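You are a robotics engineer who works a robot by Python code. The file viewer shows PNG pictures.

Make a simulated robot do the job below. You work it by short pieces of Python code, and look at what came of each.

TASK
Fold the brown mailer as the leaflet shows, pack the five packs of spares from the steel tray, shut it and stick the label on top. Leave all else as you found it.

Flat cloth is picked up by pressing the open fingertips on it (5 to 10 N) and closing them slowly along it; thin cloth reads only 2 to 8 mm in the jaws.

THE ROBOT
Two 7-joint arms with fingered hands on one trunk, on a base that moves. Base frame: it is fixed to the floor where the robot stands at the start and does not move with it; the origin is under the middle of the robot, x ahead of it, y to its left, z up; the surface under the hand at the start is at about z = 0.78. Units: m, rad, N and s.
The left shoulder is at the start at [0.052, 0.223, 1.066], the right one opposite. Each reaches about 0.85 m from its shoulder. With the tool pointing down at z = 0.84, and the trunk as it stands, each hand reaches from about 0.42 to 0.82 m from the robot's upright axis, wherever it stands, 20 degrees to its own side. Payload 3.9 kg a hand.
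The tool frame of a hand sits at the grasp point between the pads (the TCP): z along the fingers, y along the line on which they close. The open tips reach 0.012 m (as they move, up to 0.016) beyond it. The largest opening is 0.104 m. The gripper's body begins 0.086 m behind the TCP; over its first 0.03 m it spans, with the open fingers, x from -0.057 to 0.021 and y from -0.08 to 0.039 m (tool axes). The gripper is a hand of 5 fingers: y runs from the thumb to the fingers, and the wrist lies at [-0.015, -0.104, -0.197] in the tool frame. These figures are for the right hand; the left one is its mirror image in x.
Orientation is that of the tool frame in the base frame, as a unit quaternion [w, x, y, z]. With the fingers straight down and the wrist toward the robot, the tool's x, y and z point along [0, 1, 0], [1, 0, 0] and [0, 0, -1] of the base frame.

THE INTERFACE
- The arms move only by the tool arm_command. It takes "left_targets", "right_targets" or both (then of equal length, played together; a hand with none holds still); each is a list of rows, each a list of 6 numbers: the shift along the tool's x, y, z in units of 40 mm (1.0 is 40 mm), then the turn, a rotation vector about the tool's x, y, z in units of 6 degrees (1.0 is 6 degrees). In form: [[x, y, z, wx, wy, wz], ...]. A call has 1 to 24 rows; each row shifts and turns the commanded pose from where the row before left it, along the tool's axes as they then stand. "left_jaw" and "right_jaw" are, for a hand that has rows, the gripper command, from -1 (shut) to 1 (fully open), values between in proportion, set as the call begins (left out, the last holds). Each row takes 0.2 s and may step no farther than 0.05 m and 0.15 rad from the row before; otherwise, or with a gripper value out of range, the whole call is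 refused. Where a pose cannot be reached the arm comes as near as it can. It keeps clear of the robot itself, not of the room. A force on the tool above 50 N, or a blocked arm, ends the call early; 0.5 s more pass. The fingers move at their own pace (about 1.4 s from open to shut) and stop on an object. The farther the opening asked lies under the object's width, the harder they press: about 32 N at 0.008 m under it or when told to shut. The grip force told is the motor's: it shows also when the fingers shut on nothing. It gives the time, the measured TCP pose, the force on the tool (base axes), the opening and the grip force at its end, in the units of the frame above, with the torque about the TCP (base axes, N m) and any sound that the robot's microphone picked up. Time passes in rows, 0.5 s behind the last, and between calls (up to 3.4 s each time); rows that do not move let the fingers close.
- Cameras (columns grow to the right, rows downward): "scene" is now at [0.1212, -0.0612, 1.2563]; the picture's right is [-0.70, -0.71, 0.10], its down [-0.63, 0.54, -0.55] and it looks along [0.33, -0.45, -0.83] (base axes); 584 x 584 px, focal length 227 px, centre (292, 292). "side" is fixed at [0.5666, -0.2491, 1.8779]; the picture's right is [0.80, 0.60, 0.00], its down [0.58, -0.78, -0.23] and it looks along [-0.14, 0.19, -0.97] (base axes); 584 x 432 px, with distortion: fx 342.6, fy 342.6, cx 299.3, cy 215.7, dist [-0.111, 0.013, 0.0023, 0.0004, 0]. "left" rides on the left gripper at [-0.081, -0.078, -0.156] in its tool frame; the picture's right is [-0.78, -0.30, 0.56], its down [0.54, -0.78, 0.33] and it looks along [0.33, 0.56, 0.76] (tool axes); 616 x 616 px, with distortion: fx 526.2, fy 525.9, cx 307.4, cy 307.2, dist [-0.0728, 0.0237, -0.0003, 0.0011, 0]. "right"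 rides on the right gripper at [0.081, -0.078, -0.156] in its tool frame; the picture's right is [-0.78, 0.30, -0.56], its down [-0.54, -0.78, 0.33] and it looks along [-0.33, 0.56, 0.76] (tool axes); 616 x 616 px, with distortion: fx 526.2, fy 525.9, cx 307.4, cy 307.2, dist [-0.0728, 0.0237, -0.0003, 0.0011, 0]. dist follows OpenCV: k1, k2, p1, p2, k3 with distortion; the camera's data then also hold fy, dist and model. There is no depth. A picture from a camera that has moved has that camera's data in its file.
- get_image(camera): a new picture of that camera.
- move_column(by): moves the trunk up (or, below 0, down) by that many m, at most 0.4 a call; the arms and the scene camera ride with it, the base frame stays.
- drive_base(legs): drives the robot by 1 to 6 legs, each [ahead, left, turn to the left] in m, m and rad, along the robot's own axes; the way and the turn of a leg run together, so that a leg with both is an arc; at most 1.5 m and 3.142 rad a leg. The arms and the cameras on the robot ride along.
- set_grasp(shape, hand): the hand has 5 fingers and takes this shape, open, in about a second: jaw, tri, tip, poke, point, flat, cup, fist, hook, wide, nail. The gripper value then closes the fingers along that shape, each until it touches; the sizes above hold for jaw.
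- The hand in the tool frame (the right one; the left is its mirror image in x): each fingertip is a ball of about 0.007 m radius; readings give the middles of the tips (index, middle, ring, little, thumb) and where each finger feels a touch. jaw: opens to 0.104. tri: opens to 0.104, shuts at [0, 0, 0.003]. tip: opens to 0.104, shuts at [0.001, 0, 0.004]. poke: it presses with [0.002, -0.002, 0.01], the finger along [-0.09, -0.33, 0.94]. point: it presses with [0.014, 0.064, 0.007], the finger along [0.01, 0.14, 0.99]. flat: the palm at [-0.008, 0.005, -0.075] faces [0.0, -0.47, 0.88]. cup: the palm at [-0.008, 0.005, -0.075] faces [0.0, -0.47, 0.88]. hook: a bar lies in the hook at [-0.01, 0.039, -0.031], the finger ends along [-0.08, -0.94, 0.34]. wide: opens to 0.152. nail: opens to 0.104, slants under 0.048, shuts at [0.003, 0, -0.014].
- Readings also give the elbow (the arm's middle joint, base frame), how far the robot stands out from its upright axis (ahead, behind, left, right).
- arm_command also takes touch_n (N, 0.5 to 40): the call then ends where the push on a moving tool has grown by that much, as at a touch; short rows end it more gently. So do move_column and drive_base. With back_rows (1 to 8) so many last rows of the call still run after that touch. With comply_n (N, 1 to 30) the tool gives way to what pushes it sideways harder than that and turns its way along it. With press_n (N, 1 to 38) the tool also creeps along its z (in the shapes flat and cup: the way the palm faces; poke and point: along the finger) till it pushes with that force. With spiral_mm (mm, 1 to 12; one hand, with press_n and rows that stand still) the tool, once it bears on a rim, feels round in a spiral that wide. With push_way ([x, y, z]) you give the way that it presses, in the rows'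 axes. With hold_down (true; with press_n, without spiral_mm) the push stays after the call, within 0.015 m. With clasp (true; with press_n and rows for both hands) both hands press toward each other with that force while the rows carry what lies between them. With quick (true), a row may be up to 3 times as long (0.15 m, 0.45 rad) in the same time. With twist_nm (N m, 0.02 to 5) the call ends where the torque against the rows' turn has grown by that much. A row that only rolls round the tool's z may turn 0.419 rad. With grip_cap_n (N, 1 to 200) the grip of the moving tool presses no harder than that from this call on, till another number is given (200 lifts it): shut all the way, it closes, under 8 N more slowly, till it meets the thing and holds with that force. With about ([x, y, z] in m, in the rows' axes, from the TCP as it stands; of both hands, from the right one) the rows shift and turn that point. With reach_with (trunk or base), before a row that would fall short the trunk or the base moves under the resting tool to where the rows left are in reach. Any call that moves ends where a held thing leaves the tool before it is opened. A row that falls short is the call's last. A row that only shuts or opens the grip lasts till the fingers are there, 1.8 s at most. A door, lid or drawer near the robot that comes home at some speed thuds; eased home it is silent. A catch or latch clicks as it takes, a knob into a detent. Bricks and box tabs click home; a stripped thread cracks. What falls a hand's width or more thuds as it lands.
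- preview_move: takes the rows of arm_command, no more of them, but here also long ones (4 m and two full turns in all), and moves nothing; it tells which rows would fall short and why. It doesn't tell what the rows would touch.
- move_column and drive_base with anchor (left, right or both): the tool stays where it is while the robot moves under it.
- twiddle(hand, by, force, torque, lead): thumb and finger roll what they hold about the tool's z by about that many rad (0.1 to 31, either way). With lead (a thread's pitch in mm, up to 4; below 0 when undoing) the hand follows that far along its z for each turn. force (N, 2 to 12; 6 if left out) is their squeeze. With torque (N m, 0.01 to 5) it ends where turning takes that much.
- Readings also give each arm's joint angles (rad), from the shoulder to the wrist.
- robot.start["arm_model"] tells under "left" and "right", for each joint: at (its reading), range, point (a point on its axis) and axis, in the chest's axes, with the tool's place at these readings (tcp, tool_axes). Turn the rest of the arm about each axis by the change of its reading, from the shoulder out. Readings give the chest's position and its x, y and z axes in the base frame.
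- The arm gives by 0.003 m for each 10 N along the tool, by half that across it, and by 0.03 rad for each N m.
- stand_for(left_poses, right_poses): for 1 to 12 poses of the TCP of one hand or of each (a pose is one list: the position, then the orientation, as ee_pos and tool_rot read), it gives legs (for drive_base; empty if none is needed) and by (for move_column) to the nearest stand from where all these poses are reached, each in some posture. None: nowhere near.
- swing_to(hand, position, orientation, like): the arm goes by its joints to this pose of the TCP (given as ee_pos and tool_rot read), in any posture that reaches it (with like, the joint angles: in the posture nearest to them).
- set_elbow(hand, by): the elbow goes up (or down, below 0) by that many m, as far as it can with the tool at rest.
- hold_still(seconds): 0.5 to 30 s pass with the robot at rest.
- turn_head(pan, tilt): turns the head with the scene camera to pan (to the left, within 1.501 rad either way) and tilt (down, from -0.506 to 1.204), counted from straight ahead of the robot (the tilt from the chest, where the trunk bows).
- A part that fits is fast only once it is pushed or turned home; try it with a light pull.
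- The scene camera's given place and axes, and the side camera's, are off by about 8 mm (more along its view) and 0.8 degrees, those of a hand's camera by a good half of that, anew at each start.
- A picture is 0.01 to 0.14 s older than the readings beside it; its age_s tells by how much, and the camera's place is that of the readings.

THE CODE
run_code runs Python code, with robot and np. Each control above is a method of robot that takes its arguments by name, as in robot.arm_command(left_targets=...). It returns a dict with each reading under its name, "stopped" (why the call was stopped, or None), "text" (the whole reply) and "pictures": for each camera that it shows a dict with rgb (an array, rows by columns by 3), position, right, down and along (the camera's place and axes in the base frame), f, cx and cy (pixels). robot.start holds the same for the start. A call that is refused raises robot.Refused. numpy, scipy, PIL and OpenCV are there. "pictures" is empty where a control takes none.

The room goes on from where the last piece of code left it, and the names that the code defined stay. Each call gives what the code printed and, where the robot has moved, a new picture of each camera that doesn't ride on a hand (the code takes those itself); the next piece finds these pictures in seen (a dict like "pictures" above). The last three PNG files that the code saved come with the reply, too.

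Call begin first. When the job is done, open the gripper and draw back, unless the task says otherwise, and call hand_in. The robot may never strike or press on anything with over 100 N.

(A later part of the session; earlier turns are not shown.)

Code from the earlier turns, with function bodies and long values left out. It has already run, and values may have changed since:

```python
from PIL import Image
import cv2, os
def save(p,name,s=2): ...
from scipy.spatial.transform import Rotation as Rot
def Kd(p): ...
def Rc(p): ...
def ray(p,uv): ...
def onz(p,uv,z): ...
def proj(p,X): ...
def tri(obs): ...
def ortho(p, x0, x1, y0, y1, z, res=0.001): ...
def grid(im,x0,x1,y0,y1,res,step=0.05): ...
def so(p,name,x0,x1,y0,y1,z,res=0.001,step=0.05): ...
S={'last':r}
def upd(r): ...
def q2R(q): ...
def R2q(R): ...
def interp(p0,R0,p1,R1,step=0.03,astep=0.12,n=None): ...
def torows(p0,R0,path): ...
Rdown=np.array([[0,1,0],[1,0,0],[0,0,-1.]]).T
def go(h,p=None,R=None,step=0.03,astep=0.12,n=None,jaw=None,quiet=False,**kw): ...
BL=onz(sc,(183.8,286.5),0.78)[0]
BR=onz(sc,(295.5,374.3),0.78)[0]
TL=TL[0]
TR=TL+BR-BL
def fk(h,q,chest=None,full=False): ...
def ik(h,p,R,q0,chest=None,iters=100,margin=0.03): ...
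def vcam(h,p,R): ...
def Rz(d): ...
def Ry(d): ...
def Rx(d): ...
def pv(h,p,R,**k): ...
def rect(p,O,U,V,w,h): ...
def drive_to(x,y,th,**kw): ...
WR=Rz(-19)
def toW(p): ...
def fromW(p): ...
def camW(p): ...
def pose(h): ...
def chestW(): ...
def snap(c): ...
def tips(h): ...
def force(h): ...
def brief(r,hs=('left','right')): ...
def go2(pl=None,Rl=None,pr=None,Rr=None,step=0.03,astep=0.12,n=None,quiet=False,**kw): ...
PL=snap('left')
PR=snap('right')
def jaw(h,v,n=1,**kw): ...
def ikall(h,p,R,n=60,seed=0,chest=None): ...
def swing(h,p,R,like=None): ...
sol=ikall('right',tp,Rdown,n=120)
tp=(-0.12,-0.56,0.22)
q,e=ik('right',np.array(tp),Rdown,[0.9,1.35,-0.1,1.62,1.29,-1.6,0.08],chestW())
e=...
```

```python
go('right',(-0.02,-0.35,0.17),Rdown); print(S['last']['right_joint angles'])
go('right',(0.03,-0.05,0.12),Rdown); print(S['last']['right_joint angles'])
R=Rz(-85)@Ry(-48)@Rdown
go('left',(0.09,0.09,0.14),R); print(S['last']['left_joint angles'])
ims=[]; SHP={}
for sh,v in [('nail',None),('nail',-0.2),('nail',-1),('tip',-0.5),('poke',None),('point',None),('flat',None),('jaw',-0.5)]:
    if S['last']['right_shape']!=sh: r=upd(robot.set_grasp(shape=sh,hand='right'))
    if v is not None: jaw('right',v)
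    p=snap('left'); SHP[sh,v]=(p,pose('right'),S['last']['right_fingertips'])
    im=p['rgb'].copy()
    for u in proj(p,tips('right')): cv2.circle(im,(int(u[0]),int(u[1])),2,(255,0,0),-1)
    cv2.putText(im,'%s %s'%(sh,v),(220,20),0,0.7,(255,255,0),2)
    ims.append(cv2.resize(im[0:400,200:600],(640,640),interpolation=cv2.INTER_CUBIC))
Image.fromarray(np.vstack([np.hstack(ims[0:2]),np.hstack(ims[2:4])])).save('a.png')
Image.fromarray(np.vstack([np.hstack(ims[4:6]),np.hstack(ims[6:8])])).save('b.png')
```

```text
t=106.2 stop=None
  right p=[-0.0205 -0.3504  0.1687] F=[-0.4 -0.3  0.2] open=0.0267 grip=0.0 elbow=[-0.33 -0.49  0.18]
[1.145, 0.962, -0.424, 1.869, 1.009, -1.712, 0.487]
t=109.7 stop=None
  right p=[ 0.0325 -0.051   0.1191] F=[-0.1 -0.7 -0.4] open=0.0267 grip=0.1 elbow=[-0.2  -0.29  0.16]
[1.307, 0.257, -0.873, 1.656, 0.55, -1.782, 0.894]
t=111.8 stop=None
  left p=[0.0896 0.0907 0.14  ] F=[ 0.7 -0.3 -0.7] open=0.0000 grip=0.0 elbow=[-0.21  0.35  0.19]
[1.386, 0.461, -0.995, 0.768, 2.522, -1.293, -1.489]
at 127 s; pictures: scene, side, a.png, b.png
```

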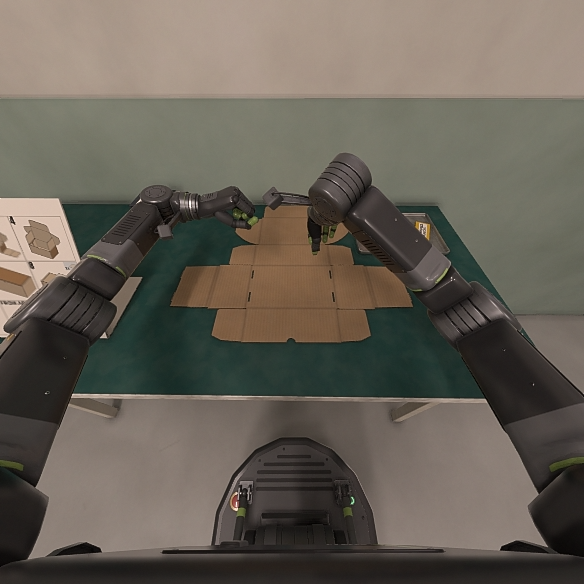

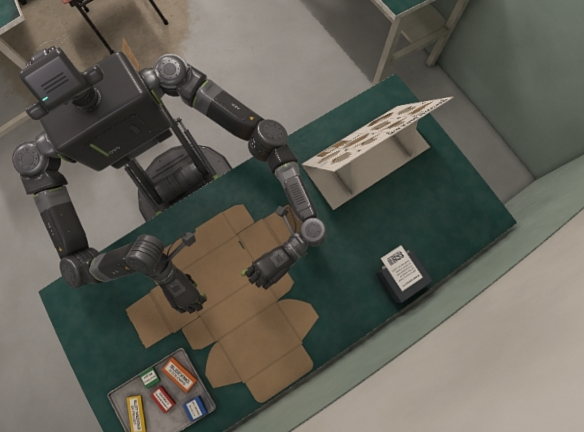

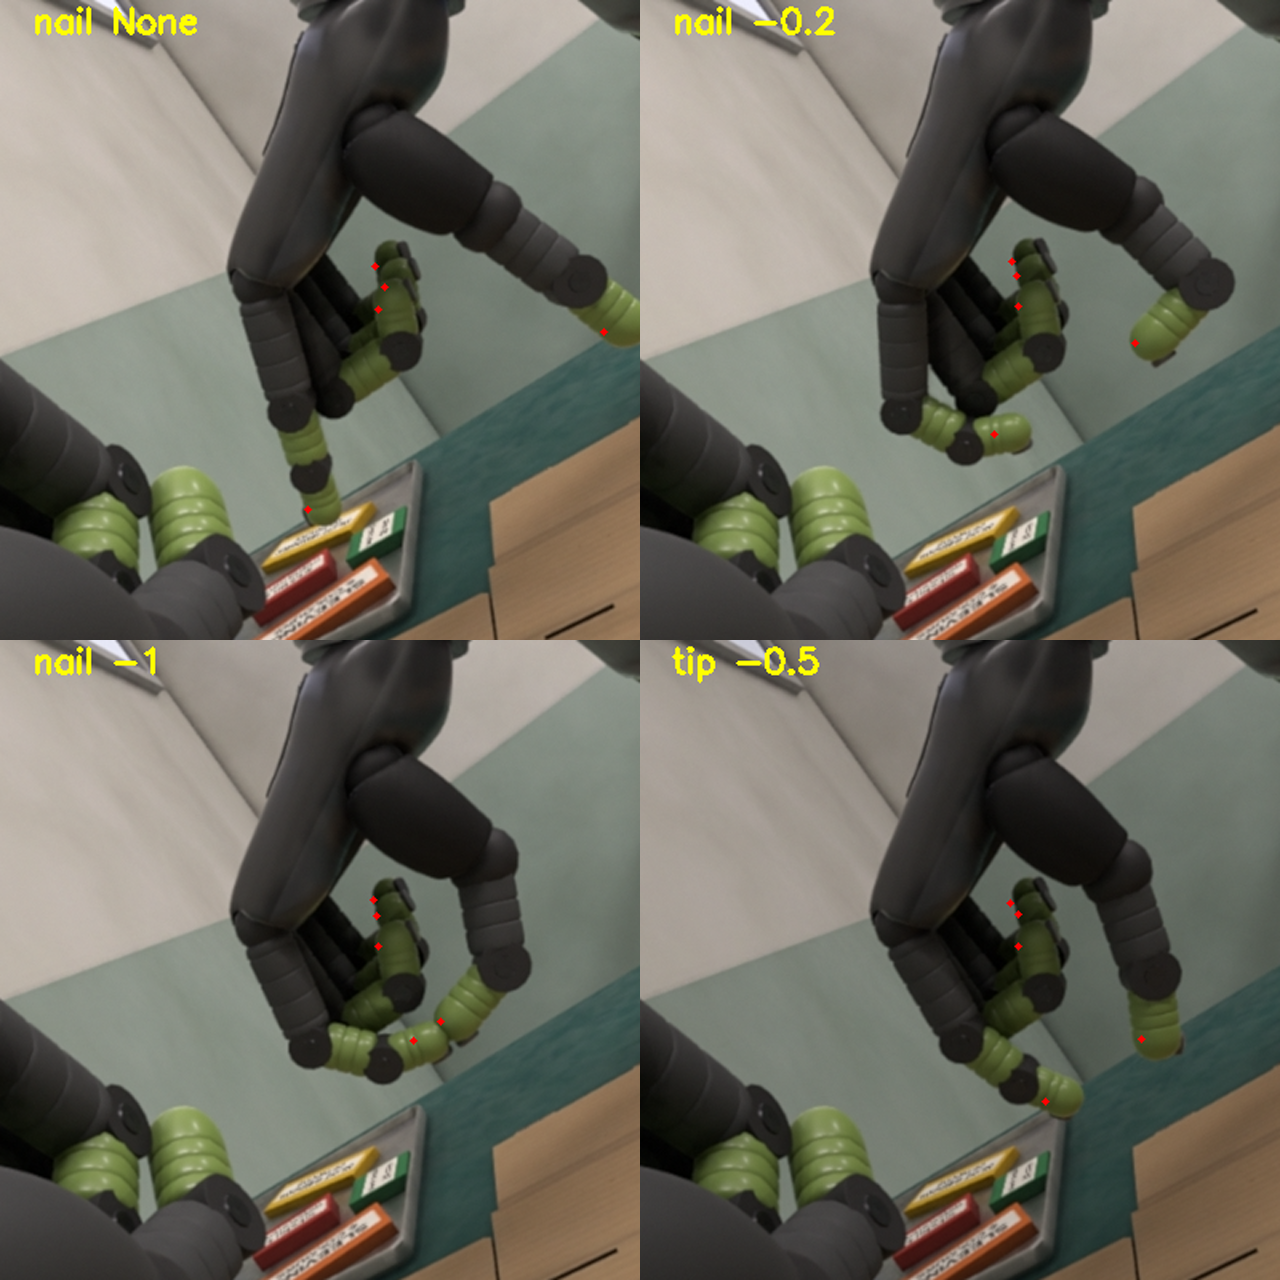

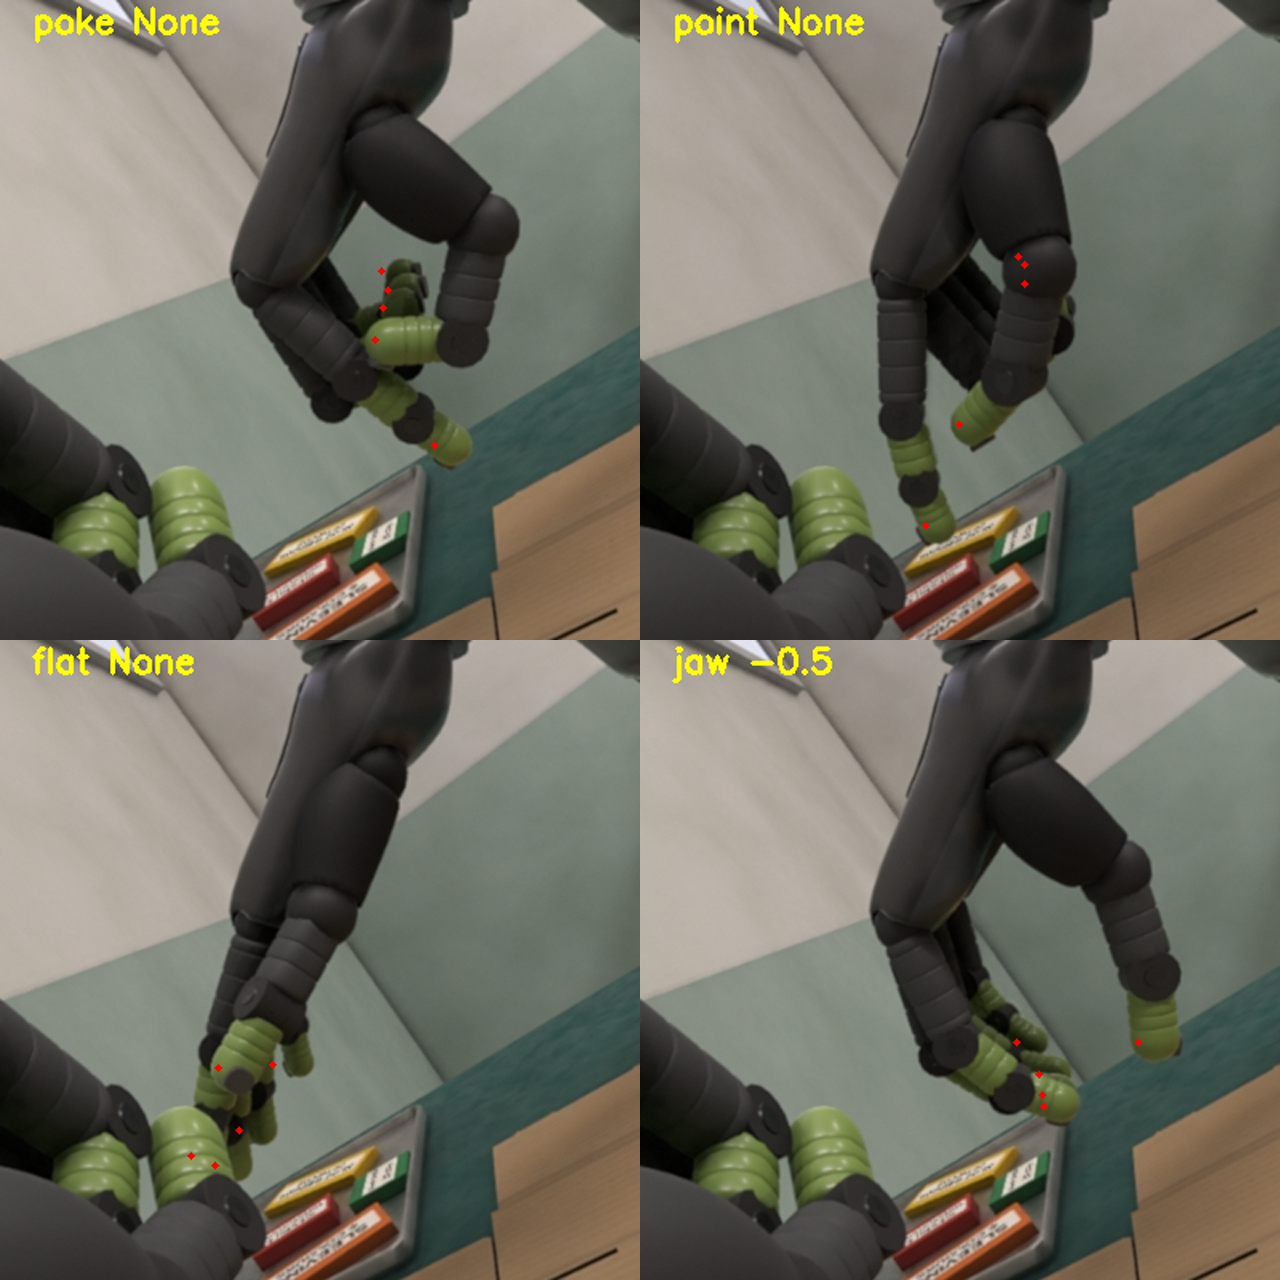

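```python
def mir(p,R):
    M=np.diag([1,-1,1.]); return M@np.array(p,float), M@R@np.diag([-1,1,1.])
r=upd(robot.set_grasp(shape='fist',hand='right'))
VW={'left':[],'right':[]}
sl0=np.array([[0.042,0.115,0.003],[-0.04,0.115,0.003],[0.042,-0.111,0.003],[-0.04,-0.111,0.003]])
cands=[(-45,0,(-0.12,0.18,0.20)),(-20,0,(-0.16,0.14,0.18)),(-70,0,(-0.05,0.2,0.16)),(-45,-15,(-0.1,0.2,0.12)),(-30,10,(-0.14,0.13,0.24)),(-10,-10,(-0.14,0.16,0.1)),(-85,-15,(0.0,0.2,0.14)),(-45,0,(-0.08,0.18,0.06))]
for yaw,pit,pos in cands:
    R=Rz(yaw)@Ry(pit)@Rdown
    q,e=ik('left',np.array(pos),R,[1.71,0.61,-1.65,1.85,0.9,-1.31,1.36],chestW())
    print(proj(vcam('left',np.array(pos),R),sl0).round().tolist(),q.round(2),round(e,4))
```

```text
[[318.0, 322.0], [402.0, 342.0], [399.0, 97.0], [483.0, 90.0]] [ 2.    1.13 -1.47  2.14  1.69 -1.18  0.28] 0.0001
[[313.0, 266.0], [373.0, 319.0], [486.0, 52.0], [572.0, 79.0]] [ 2.    0.99 -1.45  2.4   1.36 -1.39  1.11] 0.0001
[[322.0, 350.0], [426.0, 325.0], [315.0, 119.0], [396.0, 79.0]] [ 1.86  1.   -1.5   1.72  1.98 -1.17 -0.53] 0.0
[[332.0, 322.0], [422.0, 337.0], [443.0, 101.0], [533.0, 80.0]] [ 1.85  1.35 -1.68  2.22  1.48 -0.66  0.15] 0.0003
[[300.0, 293.0], [371.0, 335.0], [419.0, 73.0], [503.0, 94.0]] [ 2.1   0.84 -1.39  2.08  1.69 -1.5   0.76] 0.0001
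[[352.0, 225.0], [405.0, 291.0], [610.0, -10.0], [725.0, 14.0]] [ 1.8   1.04 -1.64  2.48  0.8  -1.33  1.38] 0.0137
[[377.0, 408.0], [490.0, 352.0], [337.0, 210.0], [410.0, 161.0]] [ 1.67  0.89 -1.4   1.35  2.31 -1.24 -1.13] 0.0002
[[245.0, 263.0], [355.0, 281.0], [362.0, -33.0], [475.0, -65.0]] [ 1.78  1.09 -1.71  2.07  1.4  -0.85  0.26] 0.0002
at 129 s; pictures: scene, side
```

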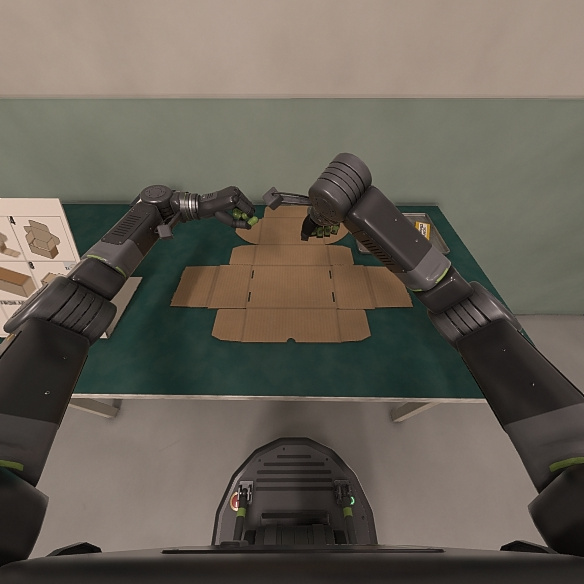

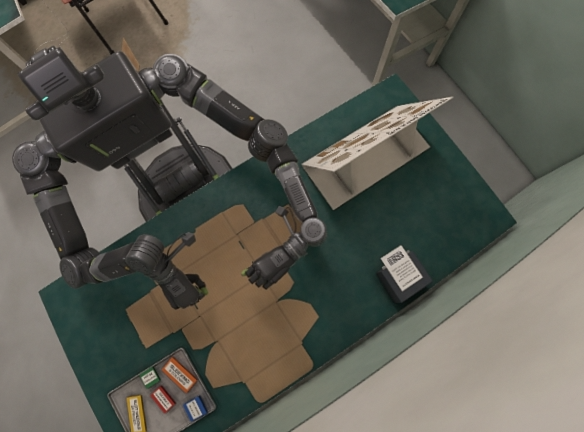

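```python
LW=[toW(a) for a in (TL,TR,BR,BL)]; print(LW)
a_,b_=np.meshgrid(np.linspace(0,1.03,25),np.linspace(0,1,20))
LEAF=LW[0]+a_.reshape(-1,1)*(LW[1]-LW[0])+b_.reshape(-1,1)*(LW[3]-LW[0])
def segd(P,a,b):
    t=np.clip((P-a)@(b-a)/((b-a)@(b-a)),0,1); return np.linalg.norm(P-a-t[:,None]*(b-a),axis=1).min()
def clear(q=None,h='left'):
    q=S['last'][h+'_joint angles'] if q is None else q
    p,R,pts,_=fk(h,q,chestW(),True)
    return round(float(min(segd(LEAF,pts[1],pts[3]),segd(LEAF,pts[3],pts[5]),segd(LEAF,pts[5],p))-0.055),3)
print(clear())
go2((0.0,0.14,0.2),Rz(-45)@Rdown,*mir((0.0,0.14,0.2),Rz(-45)@Rdown)); print(clear())
for h in ('left','right'):
    e=toW(S['last'][h+'_elbow']); r=upd(robot.set_elbow(hand=h,by=float(0.38-e[2]))); brief(r,(h,))
print(clear())
for yaw,pit,pos in [(-45,0,(-0.12,0.18,0.20)),(-20,0,(-0.14,0.14,0.18)),(-30,10,(-0.14,0.13,0.24)),(-70,0,(-0.05,0.16,0.18)),(-80,-10,(-0.02,0.14,0.16)),(-45,-15,(-0.1,0.18,0.13)),(-45,0,(-0.08,0.14,0.08)),(-20,0,(-0.11,0.12,0.09))]:
    R=Rz(yaw)@Ry(pit)@Rdown
    r=go2(pos,R,*mir(pos,R)); print(clear())
    robot.hold_still(seconds=0.5)
    for h in VW: VW[h].append(snap(h))
    if clear()<0.03 or r['stopped']: break
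```

```text
[array([0.0072, 0.8621, 0.2485]), array([0.007 , 0.4487, 0.2485]), array([-0.1517,  0.4264,  0.    ]), array([-0.1515,  0.8398,  0.    ])]
0.047
t=132.2 stop=None
  left p=[-0.0015  0.1365  0.199 ] F=[-0.4 -0.9  1. ] open=0.0000 grip=0.1 elbow=[-0.27  0.44  0.33]
  right p=[-0.0009 -0.1403  0.2006] F=[-0.1  0.2 -0.5] open=0.0000 grip=0.1 elbow=[-0.23 -0.38  0.19]
0.177
t=133.4 stop=None
  left p=[-0.0013  0.1366  0.1991] F=[-0.1  0.3 -0.5] open=0.0000 grip=0.2 elbow=[-0.28  0.44  0.38]
t=135.7 stop=None
  right p=[ 0.0008 -0.1396  0.2004] F=[ 0.3  0.2 -0.5] open=0.0000 grip=0.1 elbow=[-0.28 -0.45  0.38]
0.191
t=137.2 stop=None
  left p=[-0.119   0.1839  0.2028] F=[ 0.6  0.6 -0.1] open=0.0000 grip=0.0 elbow=[-0.37  0.51  0.36]
  right p=[-0.1227 -0.1802  0.2009] F=[ 0.2 -0.   0.4] open=0.0000 grip=0.0 elbow=[-0.36 -0.51  0.37]
0.199
t=138.9 stop=None
  left p=[-0.1399  0.1387  0.1791] F=[ 0.   0.5 -1.3] open=0.0000 grip=0.0 elbow=[-0.33  0.47  0.39]
  right p=[-0.1382 -0.1404  0.1818] F=[ 0.3 -0.4  0.3] open=0.0000 grip=0.0 elbow=[-0.32 -0.48  0.4 ]
0.244
t=140.5 stop=None
  left p=[-0.1395  0.1306  0.2399] F=[-0.2  0.3  0. ] open=0.0000 grip=0.1 elbow=[-0.32  0.45  0.42]
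  right p=[-0.1396 -0.1289  0.2387] F=[ 0.1 -0.5 -0.7] open=0.0000 grip=0.0 elbow=[-0.31 -0.45  0.43]
0.265
t=142.9 stop=None
  left p=[-0.0519  0.1579  0.1792] F=[-0.3  0.2  0.1] open=0.0000 grip=0.1 elbow=[-0.3   0.46  0.34]
  right p=[-0.0494 -0.1587  0.1813] F=[-1.1  0.9  0.2] open=0.0000 grip=0.0 elbow=[-0.29 -0.47  0.35]
0.163
t=145.1 stop=None
  left p=[-0.0189  0.142   0.1591] F=[0.6 0.  0. ] open=0.0000 grip=0.0 elbow=[-0.28  0.45  0.31]
  right p=[-0.0213 -0.1407  0.1608] F=[ 0.2 -0.2  0.5] open=0.0000 grip=0.0 elbow=[-0.27 -0.46  0.31]
0.115
t=147.3 stop=None
  left p=[-0.0988  0.1803  0.1312] F=[-0.6  0.6  0.3] open=0.0000 grip=0.1 elbow=[-0.4   0.53  0.3 ]
  right p=[-0.0988 -0.1802  0.1279] F=[ 0.2 -0.3  0.4] open=0.0000 grip=0.2 elbow=[-0.39 -0.53  0.3 ]
0.161
t=149.1 stop=None
  left p=[-0.0801  0.1408  0.0817] F=[ 0.2  0.5 -0.2] open=0.0000 grip=0.0 elbow=[-0.31  0.48  0.33]
  right p=[-0.0819 -0.1376  0.0794] F=[-0.2  0.6  0.2] open=0.0000 grip=0.1 elbow=[-0.3  -0.48  0.32]
0.178
t=151.0 stop=None
  left p=[-0.1111  0.1189  0.0892] F=[ 0.3 -0.2 -0.3] open=0.0000 grip=0.2 elbow=[-0.28  0.46  0.33]
  right p=[-0.1103 -0.1226  0.0905] F=[-1.   0.4  0.8] open=0.0000 grip=0.0 elbow=[-0.28 -0.46  0.34]
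0.212
at 152 s; pictures: scene, side
```

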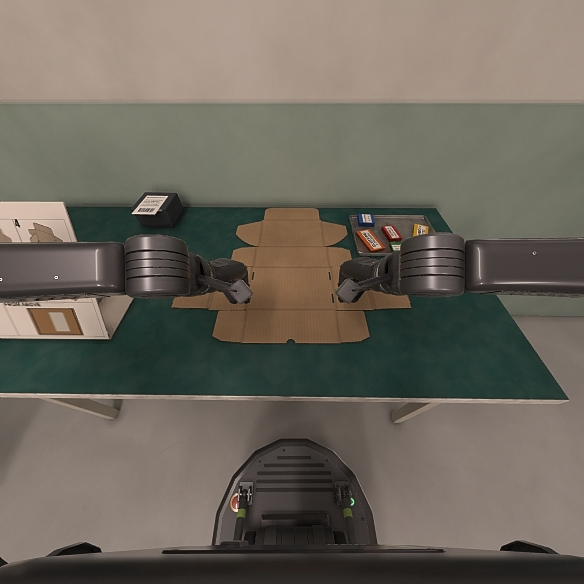

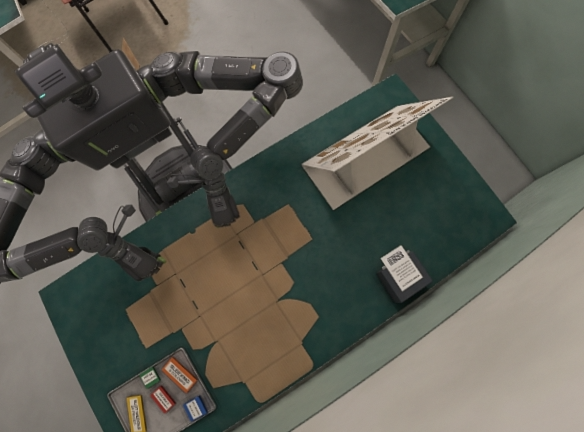

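```python
from scipy.optimize import least_squares
def findslot(p,c,z=0.004):
    res=0.00025; x0,x1,y0,y1=c[0]-0.03,c[0]+0.03,c[1]-0.016,c[1]+0.016
    uv=proj(p,[[x0,y0,z],[x0,y1,z],[x1,y0,z],[x1,y1,z]])
    im=ortho(p,x0,x1,y0,y1,z,res).astype(float)
    if (im.sum(2)==0).mean()>0.1: return None
    Rr=im[...,0]; med=np.median(Rr)
    if med<90: return None
    m=(Rr<med*0.6).astype(np.uint8)
    n,lab,st,cen=cv2.connectedComponentsWithStats(m)
    for i in range(1,n):
        w,h=st[i,2]*res,st[i,3]*res
        if 0.028<h<0.037 and 0.002<w<0.009:
            P=np.array([x1-cen[i][1]*res,y1-cen[i][0]*res,z]); return proj(p,P)[0],P,w,h
obs=[]
for h in VW:
    for i,p in enumerate(VW[h]):
        for k,c in enumerate(sl0):
            f=findslot(p,c)
            if f is not None: obs.append((h,i,k,f[0])); print(h,i,k,f[0].round(1),f[1][:2],round(f[2],4),round(f[3],4))
def corr(p,x):
    q=dict(p); R=Rc(p); q['position']=np.array(p['position'])+R@x[:3]; R=R@Rot.from_rotvec(x[3:6]).as_matrix()
    q['right'],q['down'],q['along']=R.T; return q
def res_(x):
    o=[]
    for h,i,k,uv in obs:
        c=x[0:6] if h=='left' else x[6:12]
        o.append(proj(corr(VW[h][i],c),[x[12+2*k],x[13+2*k],x[20]])[0]-uv)
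    return np.r_[np.concatenate(o),x[0:3]/0.005,x[3:6]/0.008,x[6:9]/0.005,x[9:12]/0.008]
x0=np.r_[np.zeros(12),sl0[:,:2].ravel(),0.003]
sol=least_squares(res_,x0,x_scale=0.001); print(sol.x, np.sqrt((sol.fun[:-12]**2).mean()))
```

```text
left 0 1 [407.7 336.9] [-0.0423  0.1134] 0.0045 0.0315
left 0 2 [405.4  94. ] [ 0.0371 -0.1108] 0.0042 0.031
left 0 3 [489.4  86.5] [-0.044  -0.1106] 0.0045 0.0315
left 1 0 [325. 276.] [0.0403 0.1111] 0.0045 0.031
left 1 1 [388.  332.7] [-0.0408  0.1116] 0.005 0.0315
left 1 2 [503.6  57.4] [ 0.039  -0.1128] 0.0042 0.0312
left 2 1 [344.2 340.8] [-0.0219  0.1288] 0.0058 0.0298
left 2 2 [422.3  74.1] [ 0.0394 -0.113 ] 0.0042 0.0315
left 2 3 [505.2  95.4] [-0.0417 -0.1129] 0.0045 0.0318
left 3 1 [443.3 394.9] [-0.0416  0.1167] 0.0048 0.0315
left 3 2 [330.1 166.7] [ 0.038  -0.1067] 0.0042 0.0308
left 3 3 [412.4 131.2] [-0.0428 -0.1068] 0.0042 0.0315
left 4 0 [379.8 482.8] [0.0386 0.1176] 0.0048 0.0315
left 4 1 [502.1 446.1] [-0.0423  0.1179] 0.0045 0.0318
left 4 2 [345.6 233.2] [ 0.0366 -0.1051] 0.004 0.031
left 4 3 [426.7 187.6] [-0.0439 -0.105 ] 0.0042 0.0312
left 5 1 [419.2 373.2] [-0.0433  0.1151] 0.0045 0.0315
left 5 2 [444.4 127.7] [ 0.0354 -0.1074] 0.004 0.0308
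left 5 3 [534.1 111.3] [-0.0448 -0.1076] 0.0042 0.0312
left 6 2 [359.6  31.4] [ 0.0386 -0.1099] 0.0042 0.0312
right 0 0 [216.4  94.4] [0.0419 0.1174] 0.005 0.0322
right 0 1 [133.7  87.4] [-0.0397  0.1172] 0.005 0.0322
right 0 3 [213.2 334.5] [-0.0399 -0.1073] 0.005 0.0322
right 1 0 [100.7  54.7] [0.0403 0.1191] 0.005 0.0322
right 1 2 [279.9 272.6] [ 0.0409 -0.1056] 0.005 0.0322
right 1 3 [215.3 329.1] [-0.0408 -0.1055] 0.005 0.0322
right 2 0 [190.5  65.6] [0.0395 0.1169] 0.005 0.032
right 2 1 [106.9  87. ] [-0.0417  0.1168] 0.0048 0.032
right 2 2 [334.9 292.1] [ 0.0601 -0.1244] 0.006 0.0292
right 2 3 [240.4 326.8] [-0.0414 -0.1072] 0.005 0.032
right 3 0 [282.8 162.4] [0.0414 0.1164] 0.005 0.032
right 3 1 [201.2 127.5] [-0.0402  0.1163] 0.0048 0.0322
right 3 3 [170.  385.6] [-0.0406 -0.1088] 0.005 0.032
right 4 0 [274.6 233.8] [0.0419 0.1151] 0.0048 0.0322
right 4 1 [194.5 189.4] [-0.0397  0.1148] 0.0048 0.032
right 4 2 [240.9 478. ] [ 0.0414 -0.1097] 0.0048 0.032
right 4 3 [121.4 441.2] [-0.0401 -0.1097] 0.005 0.0322
right 5 0 [170.8 120.3] [0.0376 0.1154] 0.0048 0.0318
right 5 1 [ 81.6 103.1] [-0.0431  0.1153] 0.0048 0.032
right 5 3 [192.2 363.3] [-0.0431 -0.1074] 0.005 0.032
right 6 0 [254.6  31.3] [0.0413 0.1165] 0.0048 0.0322
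right 7 2 [339.7 262.2] [ 0.0413 -0.1044] 0.0045 0.0322
[-0.0039  0.0096  0.0064  0.0086  0.0066 -0.0179  0.0073  0.0053  0.0086  0.0128 -0.021   0.0045  0.0425  0.1187 -0.0376  0.1199  0.0454 -0.1078 -0.0375
 -0.1067 -0.0001] 3.7701517792000545
at 152 s; pictures: none, as the robot has not moved
```

```python
obs=[o for o in obs if (o[0],o[1],o[2]) not in (('left',2,1),('right',2,2))]
sol=least_squares(res_,x0,x_scale=0.001); print(sol.x, np.sqrt((sol.fun[:-12]**2).mean()))
print(sol.fun[:-12].reshape(-1,2).round(1).tolist())
CC={'left':sol.x[0:6],'right':sol.x[6:12]}
ims=[]
for key in [('nail',-0.2),('tip',-0.5),('poke',None),('point',None)]:
    p,(pp,RR),tp=SHP[key]; p=corr(p,CC['left']); im=cv2.resize(p['rgb'][100:400,300:600],(600,600),interpolation=cv2.INTER_CUBIC)
    for u in proj(p,np.array(tp)@RR.T+pp): cv2.circle(im,(int((u[0]-300+.5)*2),int((u[1]-100+.5)*2)),3,(255,0,0),-1)
    ims.append(im)
Image.fromarray(np.vstack([np.hstack(ims[0:2]),np.hstack(ims[2:4])])).save('a.png')
for i in range(3):
    r=upd(robot.hold_still(seconds=0.5)); print(pose('left')[0],pose('right')[0])
```

```text
[-0.0016 -0.0009  0.0041 -0.008  -0.0064 -0.0041  0.0028 -0.0002  0.0059  0.0015 -0.0033  0.0005  0.0436  0.1165 -0.0374  0.1163  0.044  -0.106  -0.037
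 -0.1064  0.0029] 0.7604835191995468
[[0.1, 0.5], [-0.4, 0.3], [-0.3, 0.4], [-0.1, 0.2], [-0.2, 0.4], [-0.9, 0.3], [-0.1, 0.8], [0.0, 1.2], [1.4, -0.4], [0.9, -0.9], [1.5, -1.0], [-0.2, 0.1], [-0.2, 0.7], [-0.5, 0.1], [0.1, -0.1], [-0.5, -0.6], [-0.7, -1.2], [-0.2, -0.9], [0.2, 0.1], [-1.0, 0.5], [-1.2, 0.5], [-1.0, 0.0], [0.6, 0.7], [-0.2, -0.4], [0.0, -0.1], [0.7, -1.4], [0.7, -1.5], [0.6, -1.7], [-0.3, 0.8], [-0.5, 1.0], [0.2, 0.2], [-0.9, 0.6], [-0.9, 0.6], [-0.4, -0.1], [-0.6, 0.4], [1.5, 0.1], [1.4, 0.1], [1.7, -0.1], [-1.4, -1.2], [0.6, 0.9]]
[-0.111   0.1185  0.0893] [-0.1097 -0.1227  0.0907]
[-0.111   0.1185  0.0893] [-0.1097 -0.1227  0.0906]
[-0.111   0.1185  0.0893] [-0.1097 -0.1227  0.0906]
at 153 s; pictures: scene, side, a.png
```

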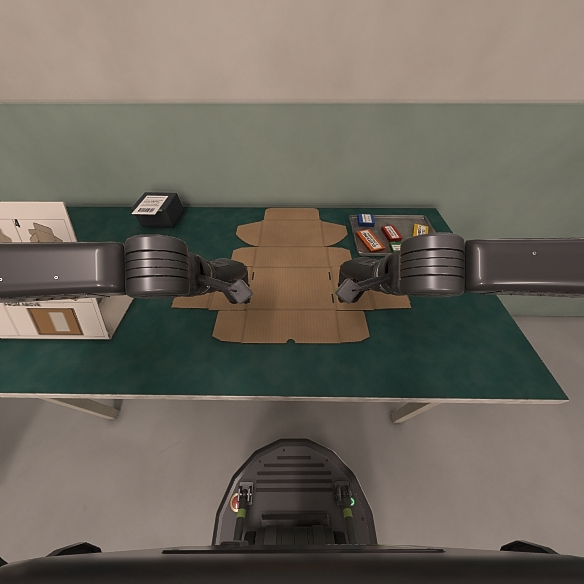

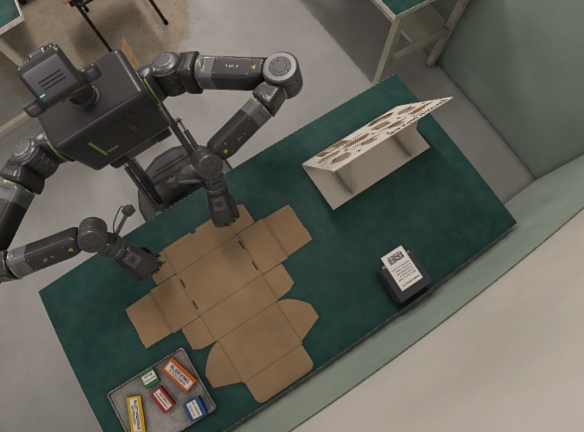

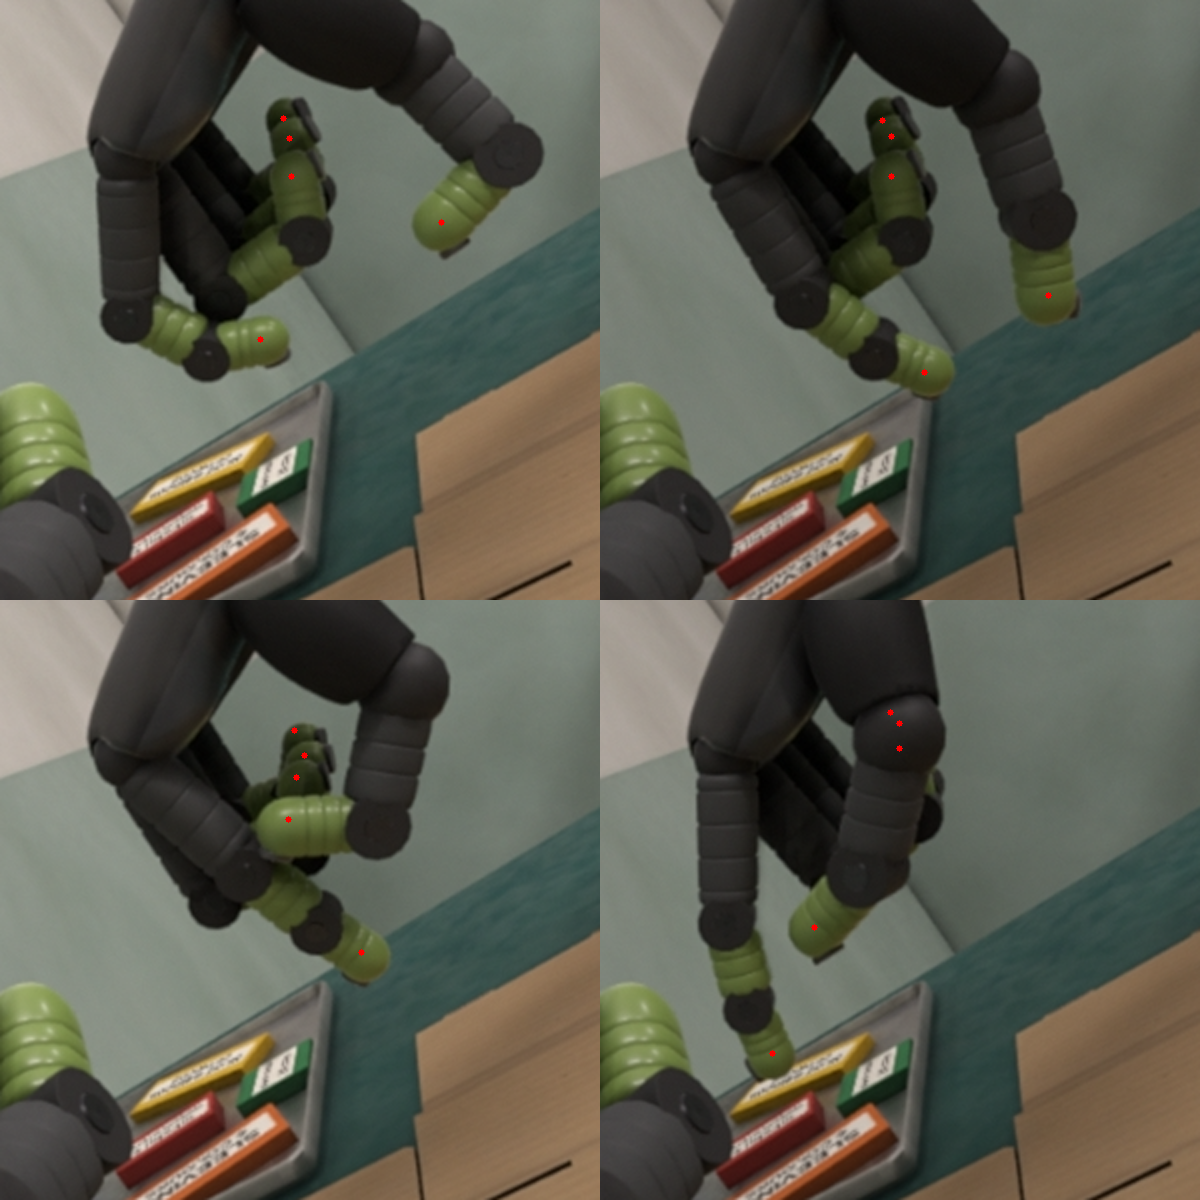

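```python
CC['scene']=np.zeros(6); CC['side']=np.zeros(6)
def snap(c): return corr(camW(robot.get_image(camera=c)['pictures'][c]),CC[c])
def sn(c): return corr(camW(seen[c]),CC[c])
BC=np.array([0.0033,0.0051,0])
# shift the work frame onto the blank's centre
for h in VW:
    for p in VW[h]: p['position']=p['position']-BC
for p in (PL,PR): p['position']=p['position']-BC
WO=fromW(BC); LEAF=LEAF-BC
so(corr(VW['left'][3],CC['left']),'oL.png',-0.2,0.42,-0.25,0.25,0.003,0.0005,0.02)
so(corr(VW['right'][3],CC['right']),'oR.png',-0.2,0.42,-0.25,0.25,0.003,0.0005,0.02)
so(corr(VW['left'][1],CC['left']),'oL2.png',-0.2,0.42,-0.35,0.25,0.003,0.0005,0.02)
```

```text
at 153 s; pictures: oL.png, oR.png, oL2.png
```

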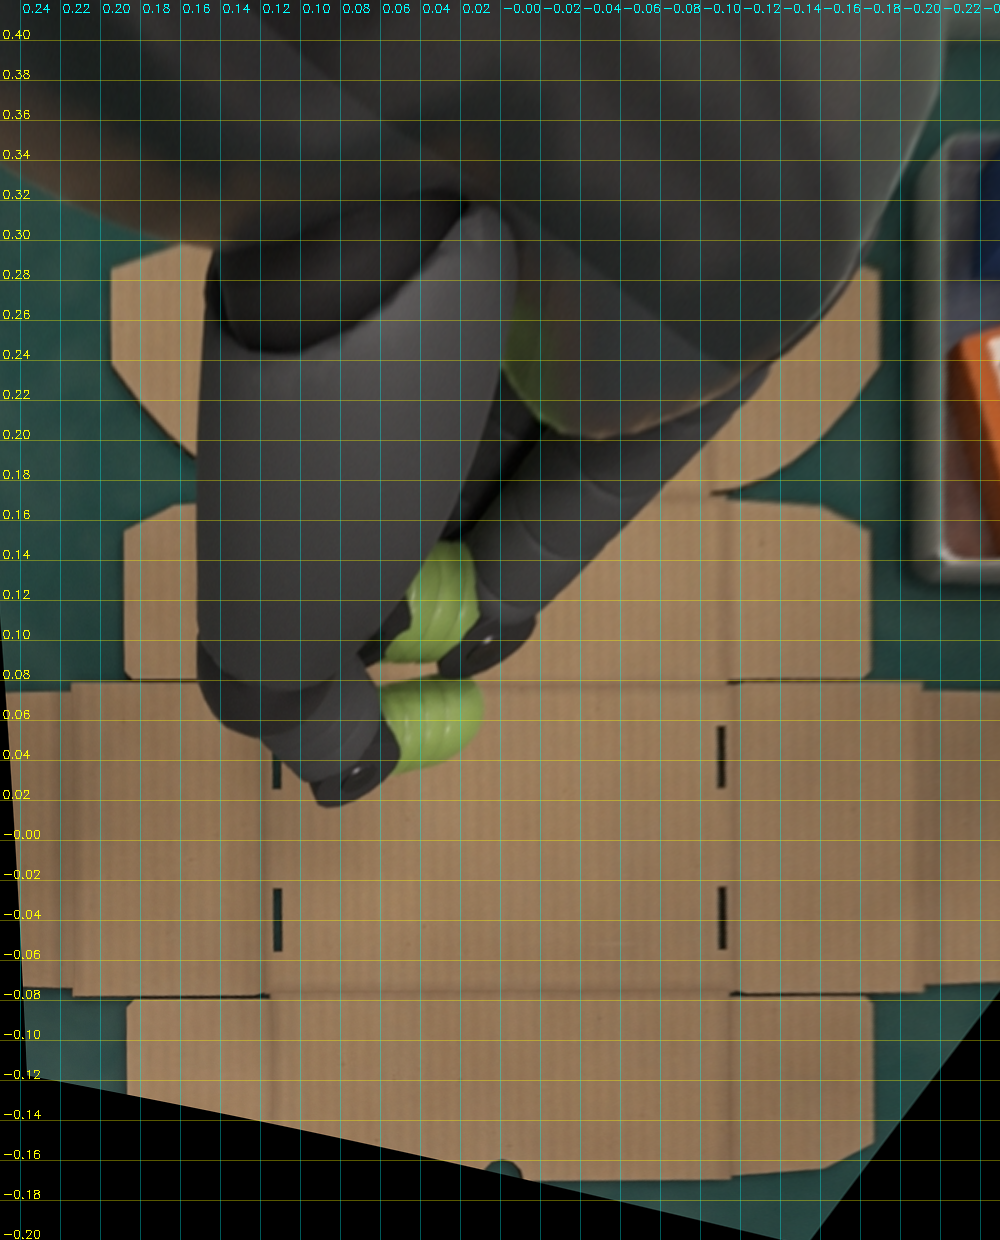

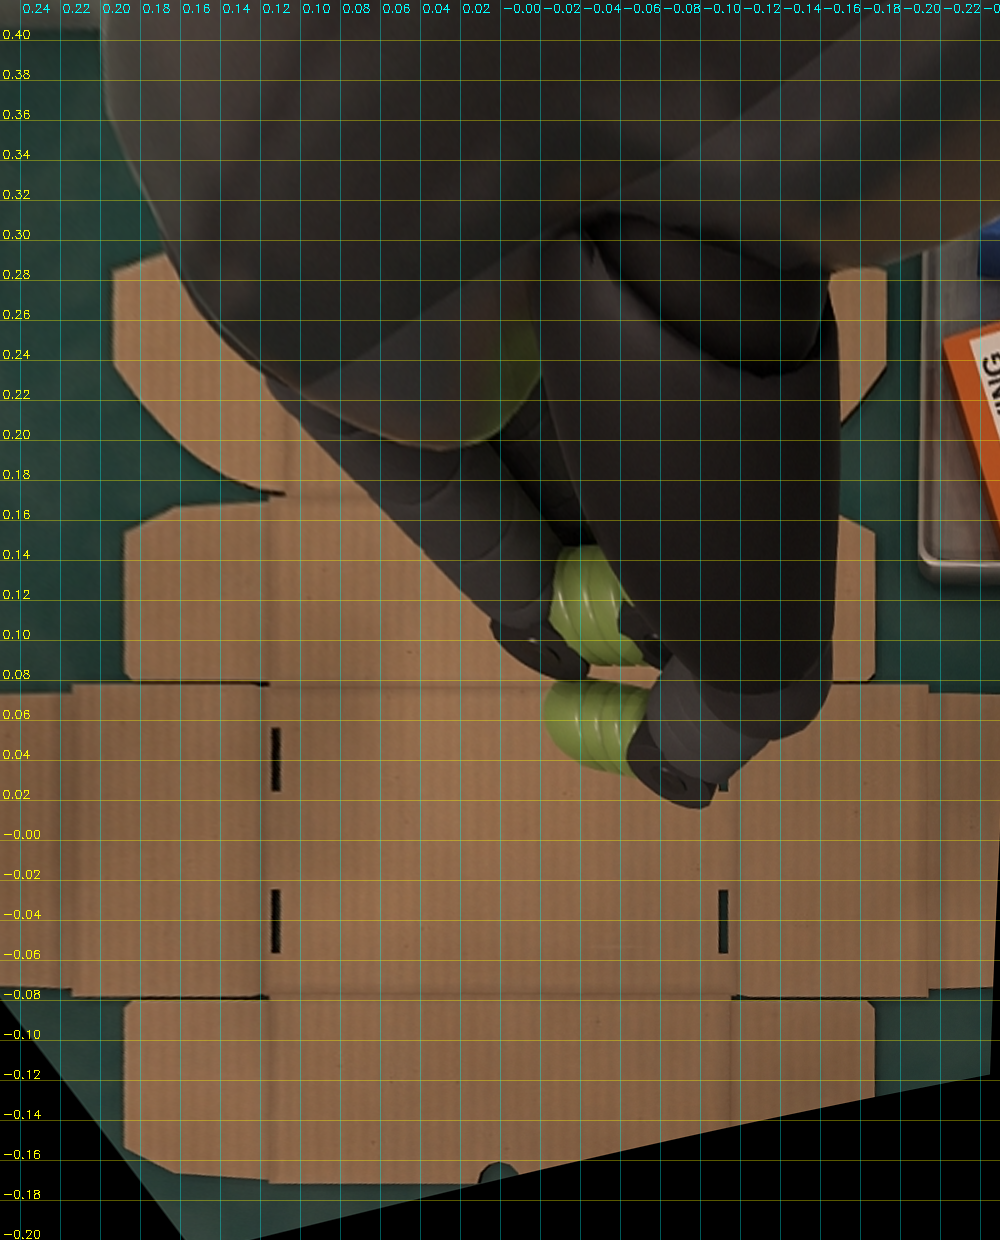

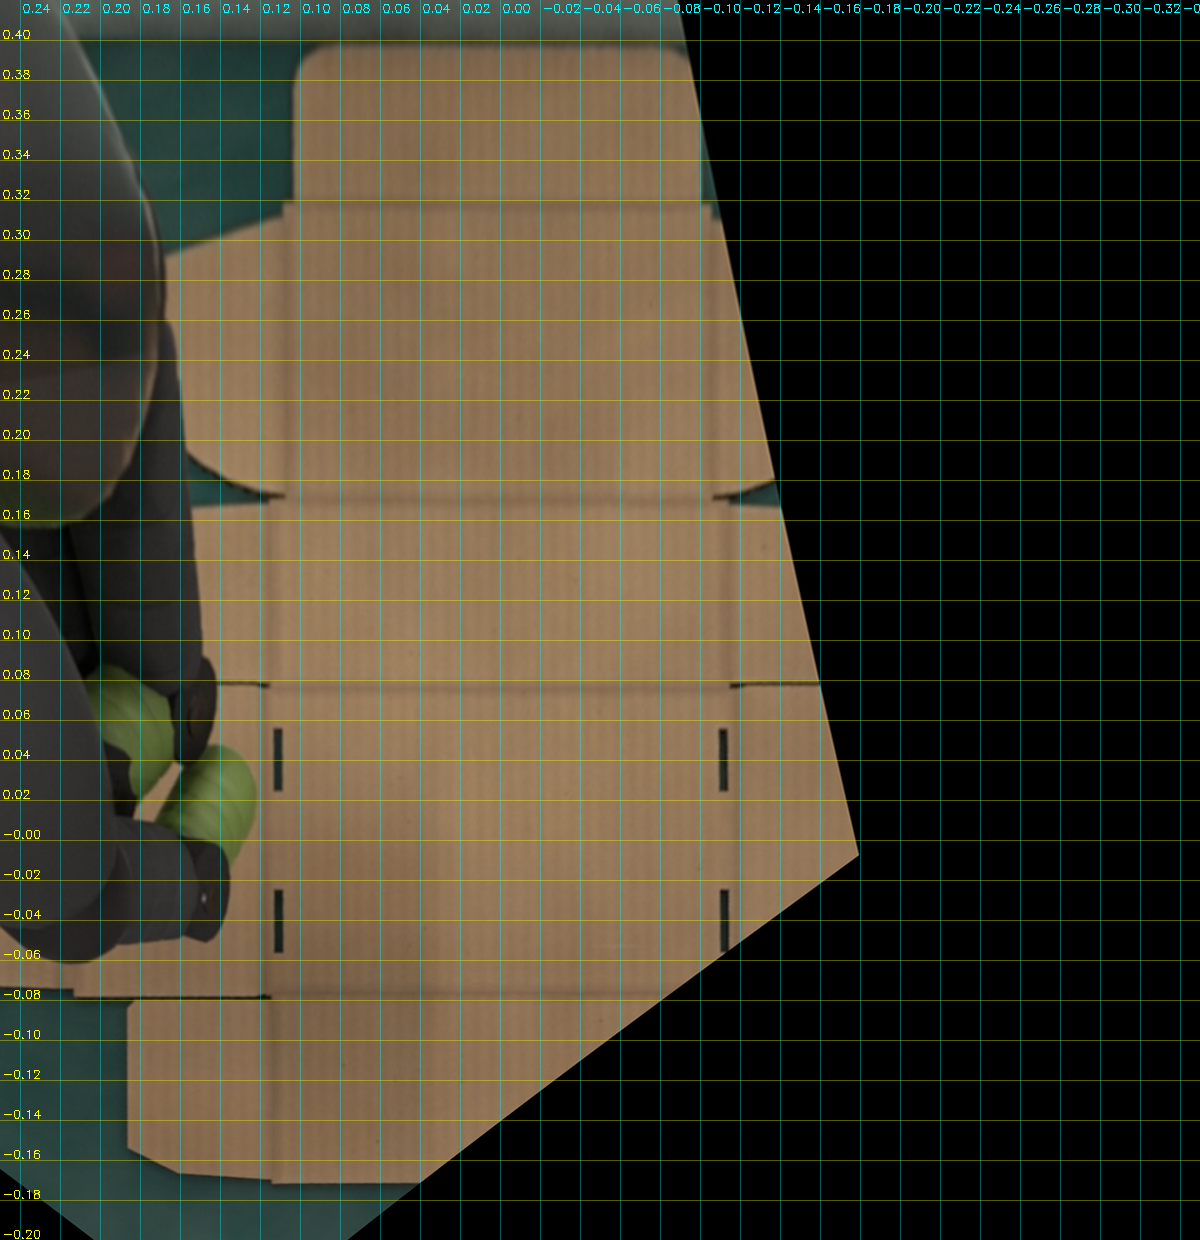

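```python
CMD={}
def sync(h=None):
    for k in (('left','right') if h is None else (h,)): CMD[k]=pose(k)
sync()
def dense(h,wps,step,astep,n=None):
    p0,R0=CMD[h]; path=[]
    for p,R in wps:
        p=p0 if p is None else np.array(p,float); R=R0 if R is None else R
        path+=interp(p0,R0,p,R,step,astep,n); p0,R0=p,R
    return path
def play(L=None,Rr=None,jl=None,jr=None,quiet=False,**kw):
    P={k:list(v) for k,v in (('left',L),('right',Rr)) if v is not None}
    n=max(len(v) for v in P.values())
    for k in P: P[k]+= [P[k][-1]]*(n-len(P[k]))
    for i in range(0,n,24):
        a={}
        for k in P: a[k+'_targets']=torows(*CMD[k],P[k][i:i+24])
        if jl is not None: a['left_jaw']=float(jl)
        if jr is not None: a['right_jaw']=float(jr)
        r=upd(robot.arm_command(**a,**kw))
        bad=bool(r['stopped']) or 'out of reach' in r['text']
        for k in P:
            if bad or 'press_n' in kw or 'comply_n' in kw: sync(k)
            else: CMD[k]=P[k][min(i+23,n-1)]
        if bad: break
    S['bad']=bad
    if not quiet or bad: brief(r,tuple(P))
    return r
def go(h,p=None,R=None,step=0.03,astep=0.12,n=None,jaw=None,**kw):
    path=dense(h,[(p,R)],step,astep,n)
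    return play(L=path,jl=jaw,**kw) if h=='left' else play(Rr=path,jr=jaw,**kw)
def gopath(h,wps,step=0.03,astep=0.12,jaw=None,**kw):
    path=dense(h,wps,step,astep)
    return play(L=path,jl=jaw,**kw) if h=='left' else play(Rr=path,jr=jaw,**kw)
def go2(pl=None,Rl=None,pr=None,Rr=None,step=0.03,astep=0.12,n=None,**kw):
    if n is None: n=max(len(dense('left',[(pl,Rl)],step,astep)),len(dense('right',[(pr,Rr)],step,astep)))
    return play(dense('left',[(pl,Rl)],step,astep,n),dense('right',[(pr,Rr)],step,astep,n),**kw)
def rel(h,d,**kw): return go(h,CMD[h][0]+np.array(d,float),**kw)
def shape(h,s): return upd(robot.set_grasp(shape=s,hand=h))
def pv(h,p,R):
    t=robot.preview_move(**{h+'_targets':torows(*CMD[h],dense(h,[(p,R)],0.04,0.14))})['text']; print(t.split('\n')[0]); return 'every row' in t
def pvpath(h,wps):
    path=dense(h,wps,0.08,0.3)
    if len(path)>24: path=[path[int(round(i))] for i in np.linspace(0,len(path)-1,24)]
    t=robot.preview_move(**{h+'_targets':torows(*CMD[h],path)})['text']; print(t.split('\n')[0]); return 'every row' in t
shape('right','poke'); shape('left','poke')
go('left',(-0.1,0.2,0.12),Rz(-20)@Rdown)
for xy in [(-0.13,-0.23),(-0.03,-0.06),(-0.14,-0.06)]:
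    go('right',(*xy,0.03),Rdown,quiet=True)
    r=go('right',(*xy,0.0),step=0.002,touch_n=2.5)
    print(tips('right')[0],r['right_fingertips'][0])
    rel('right',(0,0,0.03),quiet=True)
```

```text
t=157.6 stop=None
  left p=[-0.1002  0.2016  0.1207] F=[ 0.2  0.8 -0.1] open=0.0000 grip=0.0 elbow=[-0.36  0.5   0.33]
t=162.3 stop=stopped in row 13 (right hand): the force on the tool changed by as much as was asked; the commanded pose now lies on the row's line, as far along as the tool got
  right p=[-0.13   -0.2296  0.011 ] F=[0.9 0.1 1.1] open=0.0000 grip=0.0 elbow=[-0.35 -0.52  0.29]
  >> right_touch: [[0.0051, 0.0043, 0.0107], -, -, -, -]
  >> stopped in row 13 (right hand): the force on the tool changed by as much as was asked; the commanded pose now lies on the row's line, as far along as the tool got
[-0.1297 -0.2276  0.0077] [0.002, 0.0003, 0.0033]
t=167.6 stop=stopped in row 11 (right hand): the force on the tool changed by as much as was asked; the commanded pose now lies on the row's line, as far along as the tool got
  right p=[-0.0301 -0.0592  0.0139] F=[ 0.7 -1.1  0.4] open=0.0000 grip=0.0 elbow=[-0.21 -0.36  0.28]
  >> right_touch: [[0.0051, 0.0038, 0.0109], -, -, -, -]
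  >> stopped in row 11 (right hand): the force on the tool changed by as much as was asked; the commanded pose now lies on the row's line, as far along as the tool got
[-0.0303 -0.0575  0.0106] [0.0017, -0.0003, 0.0033]
t=173.1 stop=stopped in row 11 (right hand): the force on the tool changed by as much as was asked; the commanded pose now lies on the row's line, as far along as the tool got
  right p=[-0.1394 -0.0618  0.0126] F=[ 0.3 -0.5  0. ] open=0.0000 grip=0.2 elbow=[-0.21 -0.37  0.28]
  >> stopped in row 11 (right hand): the force on the tool changed by as much as was asked; the commanded pose now lies on the row's line, as far along as the tool got
[-0.1416 -0.0583  0.0109] [0.0035, -0.0022, 0.0017]
at 174 s; pictures: scene, side
```

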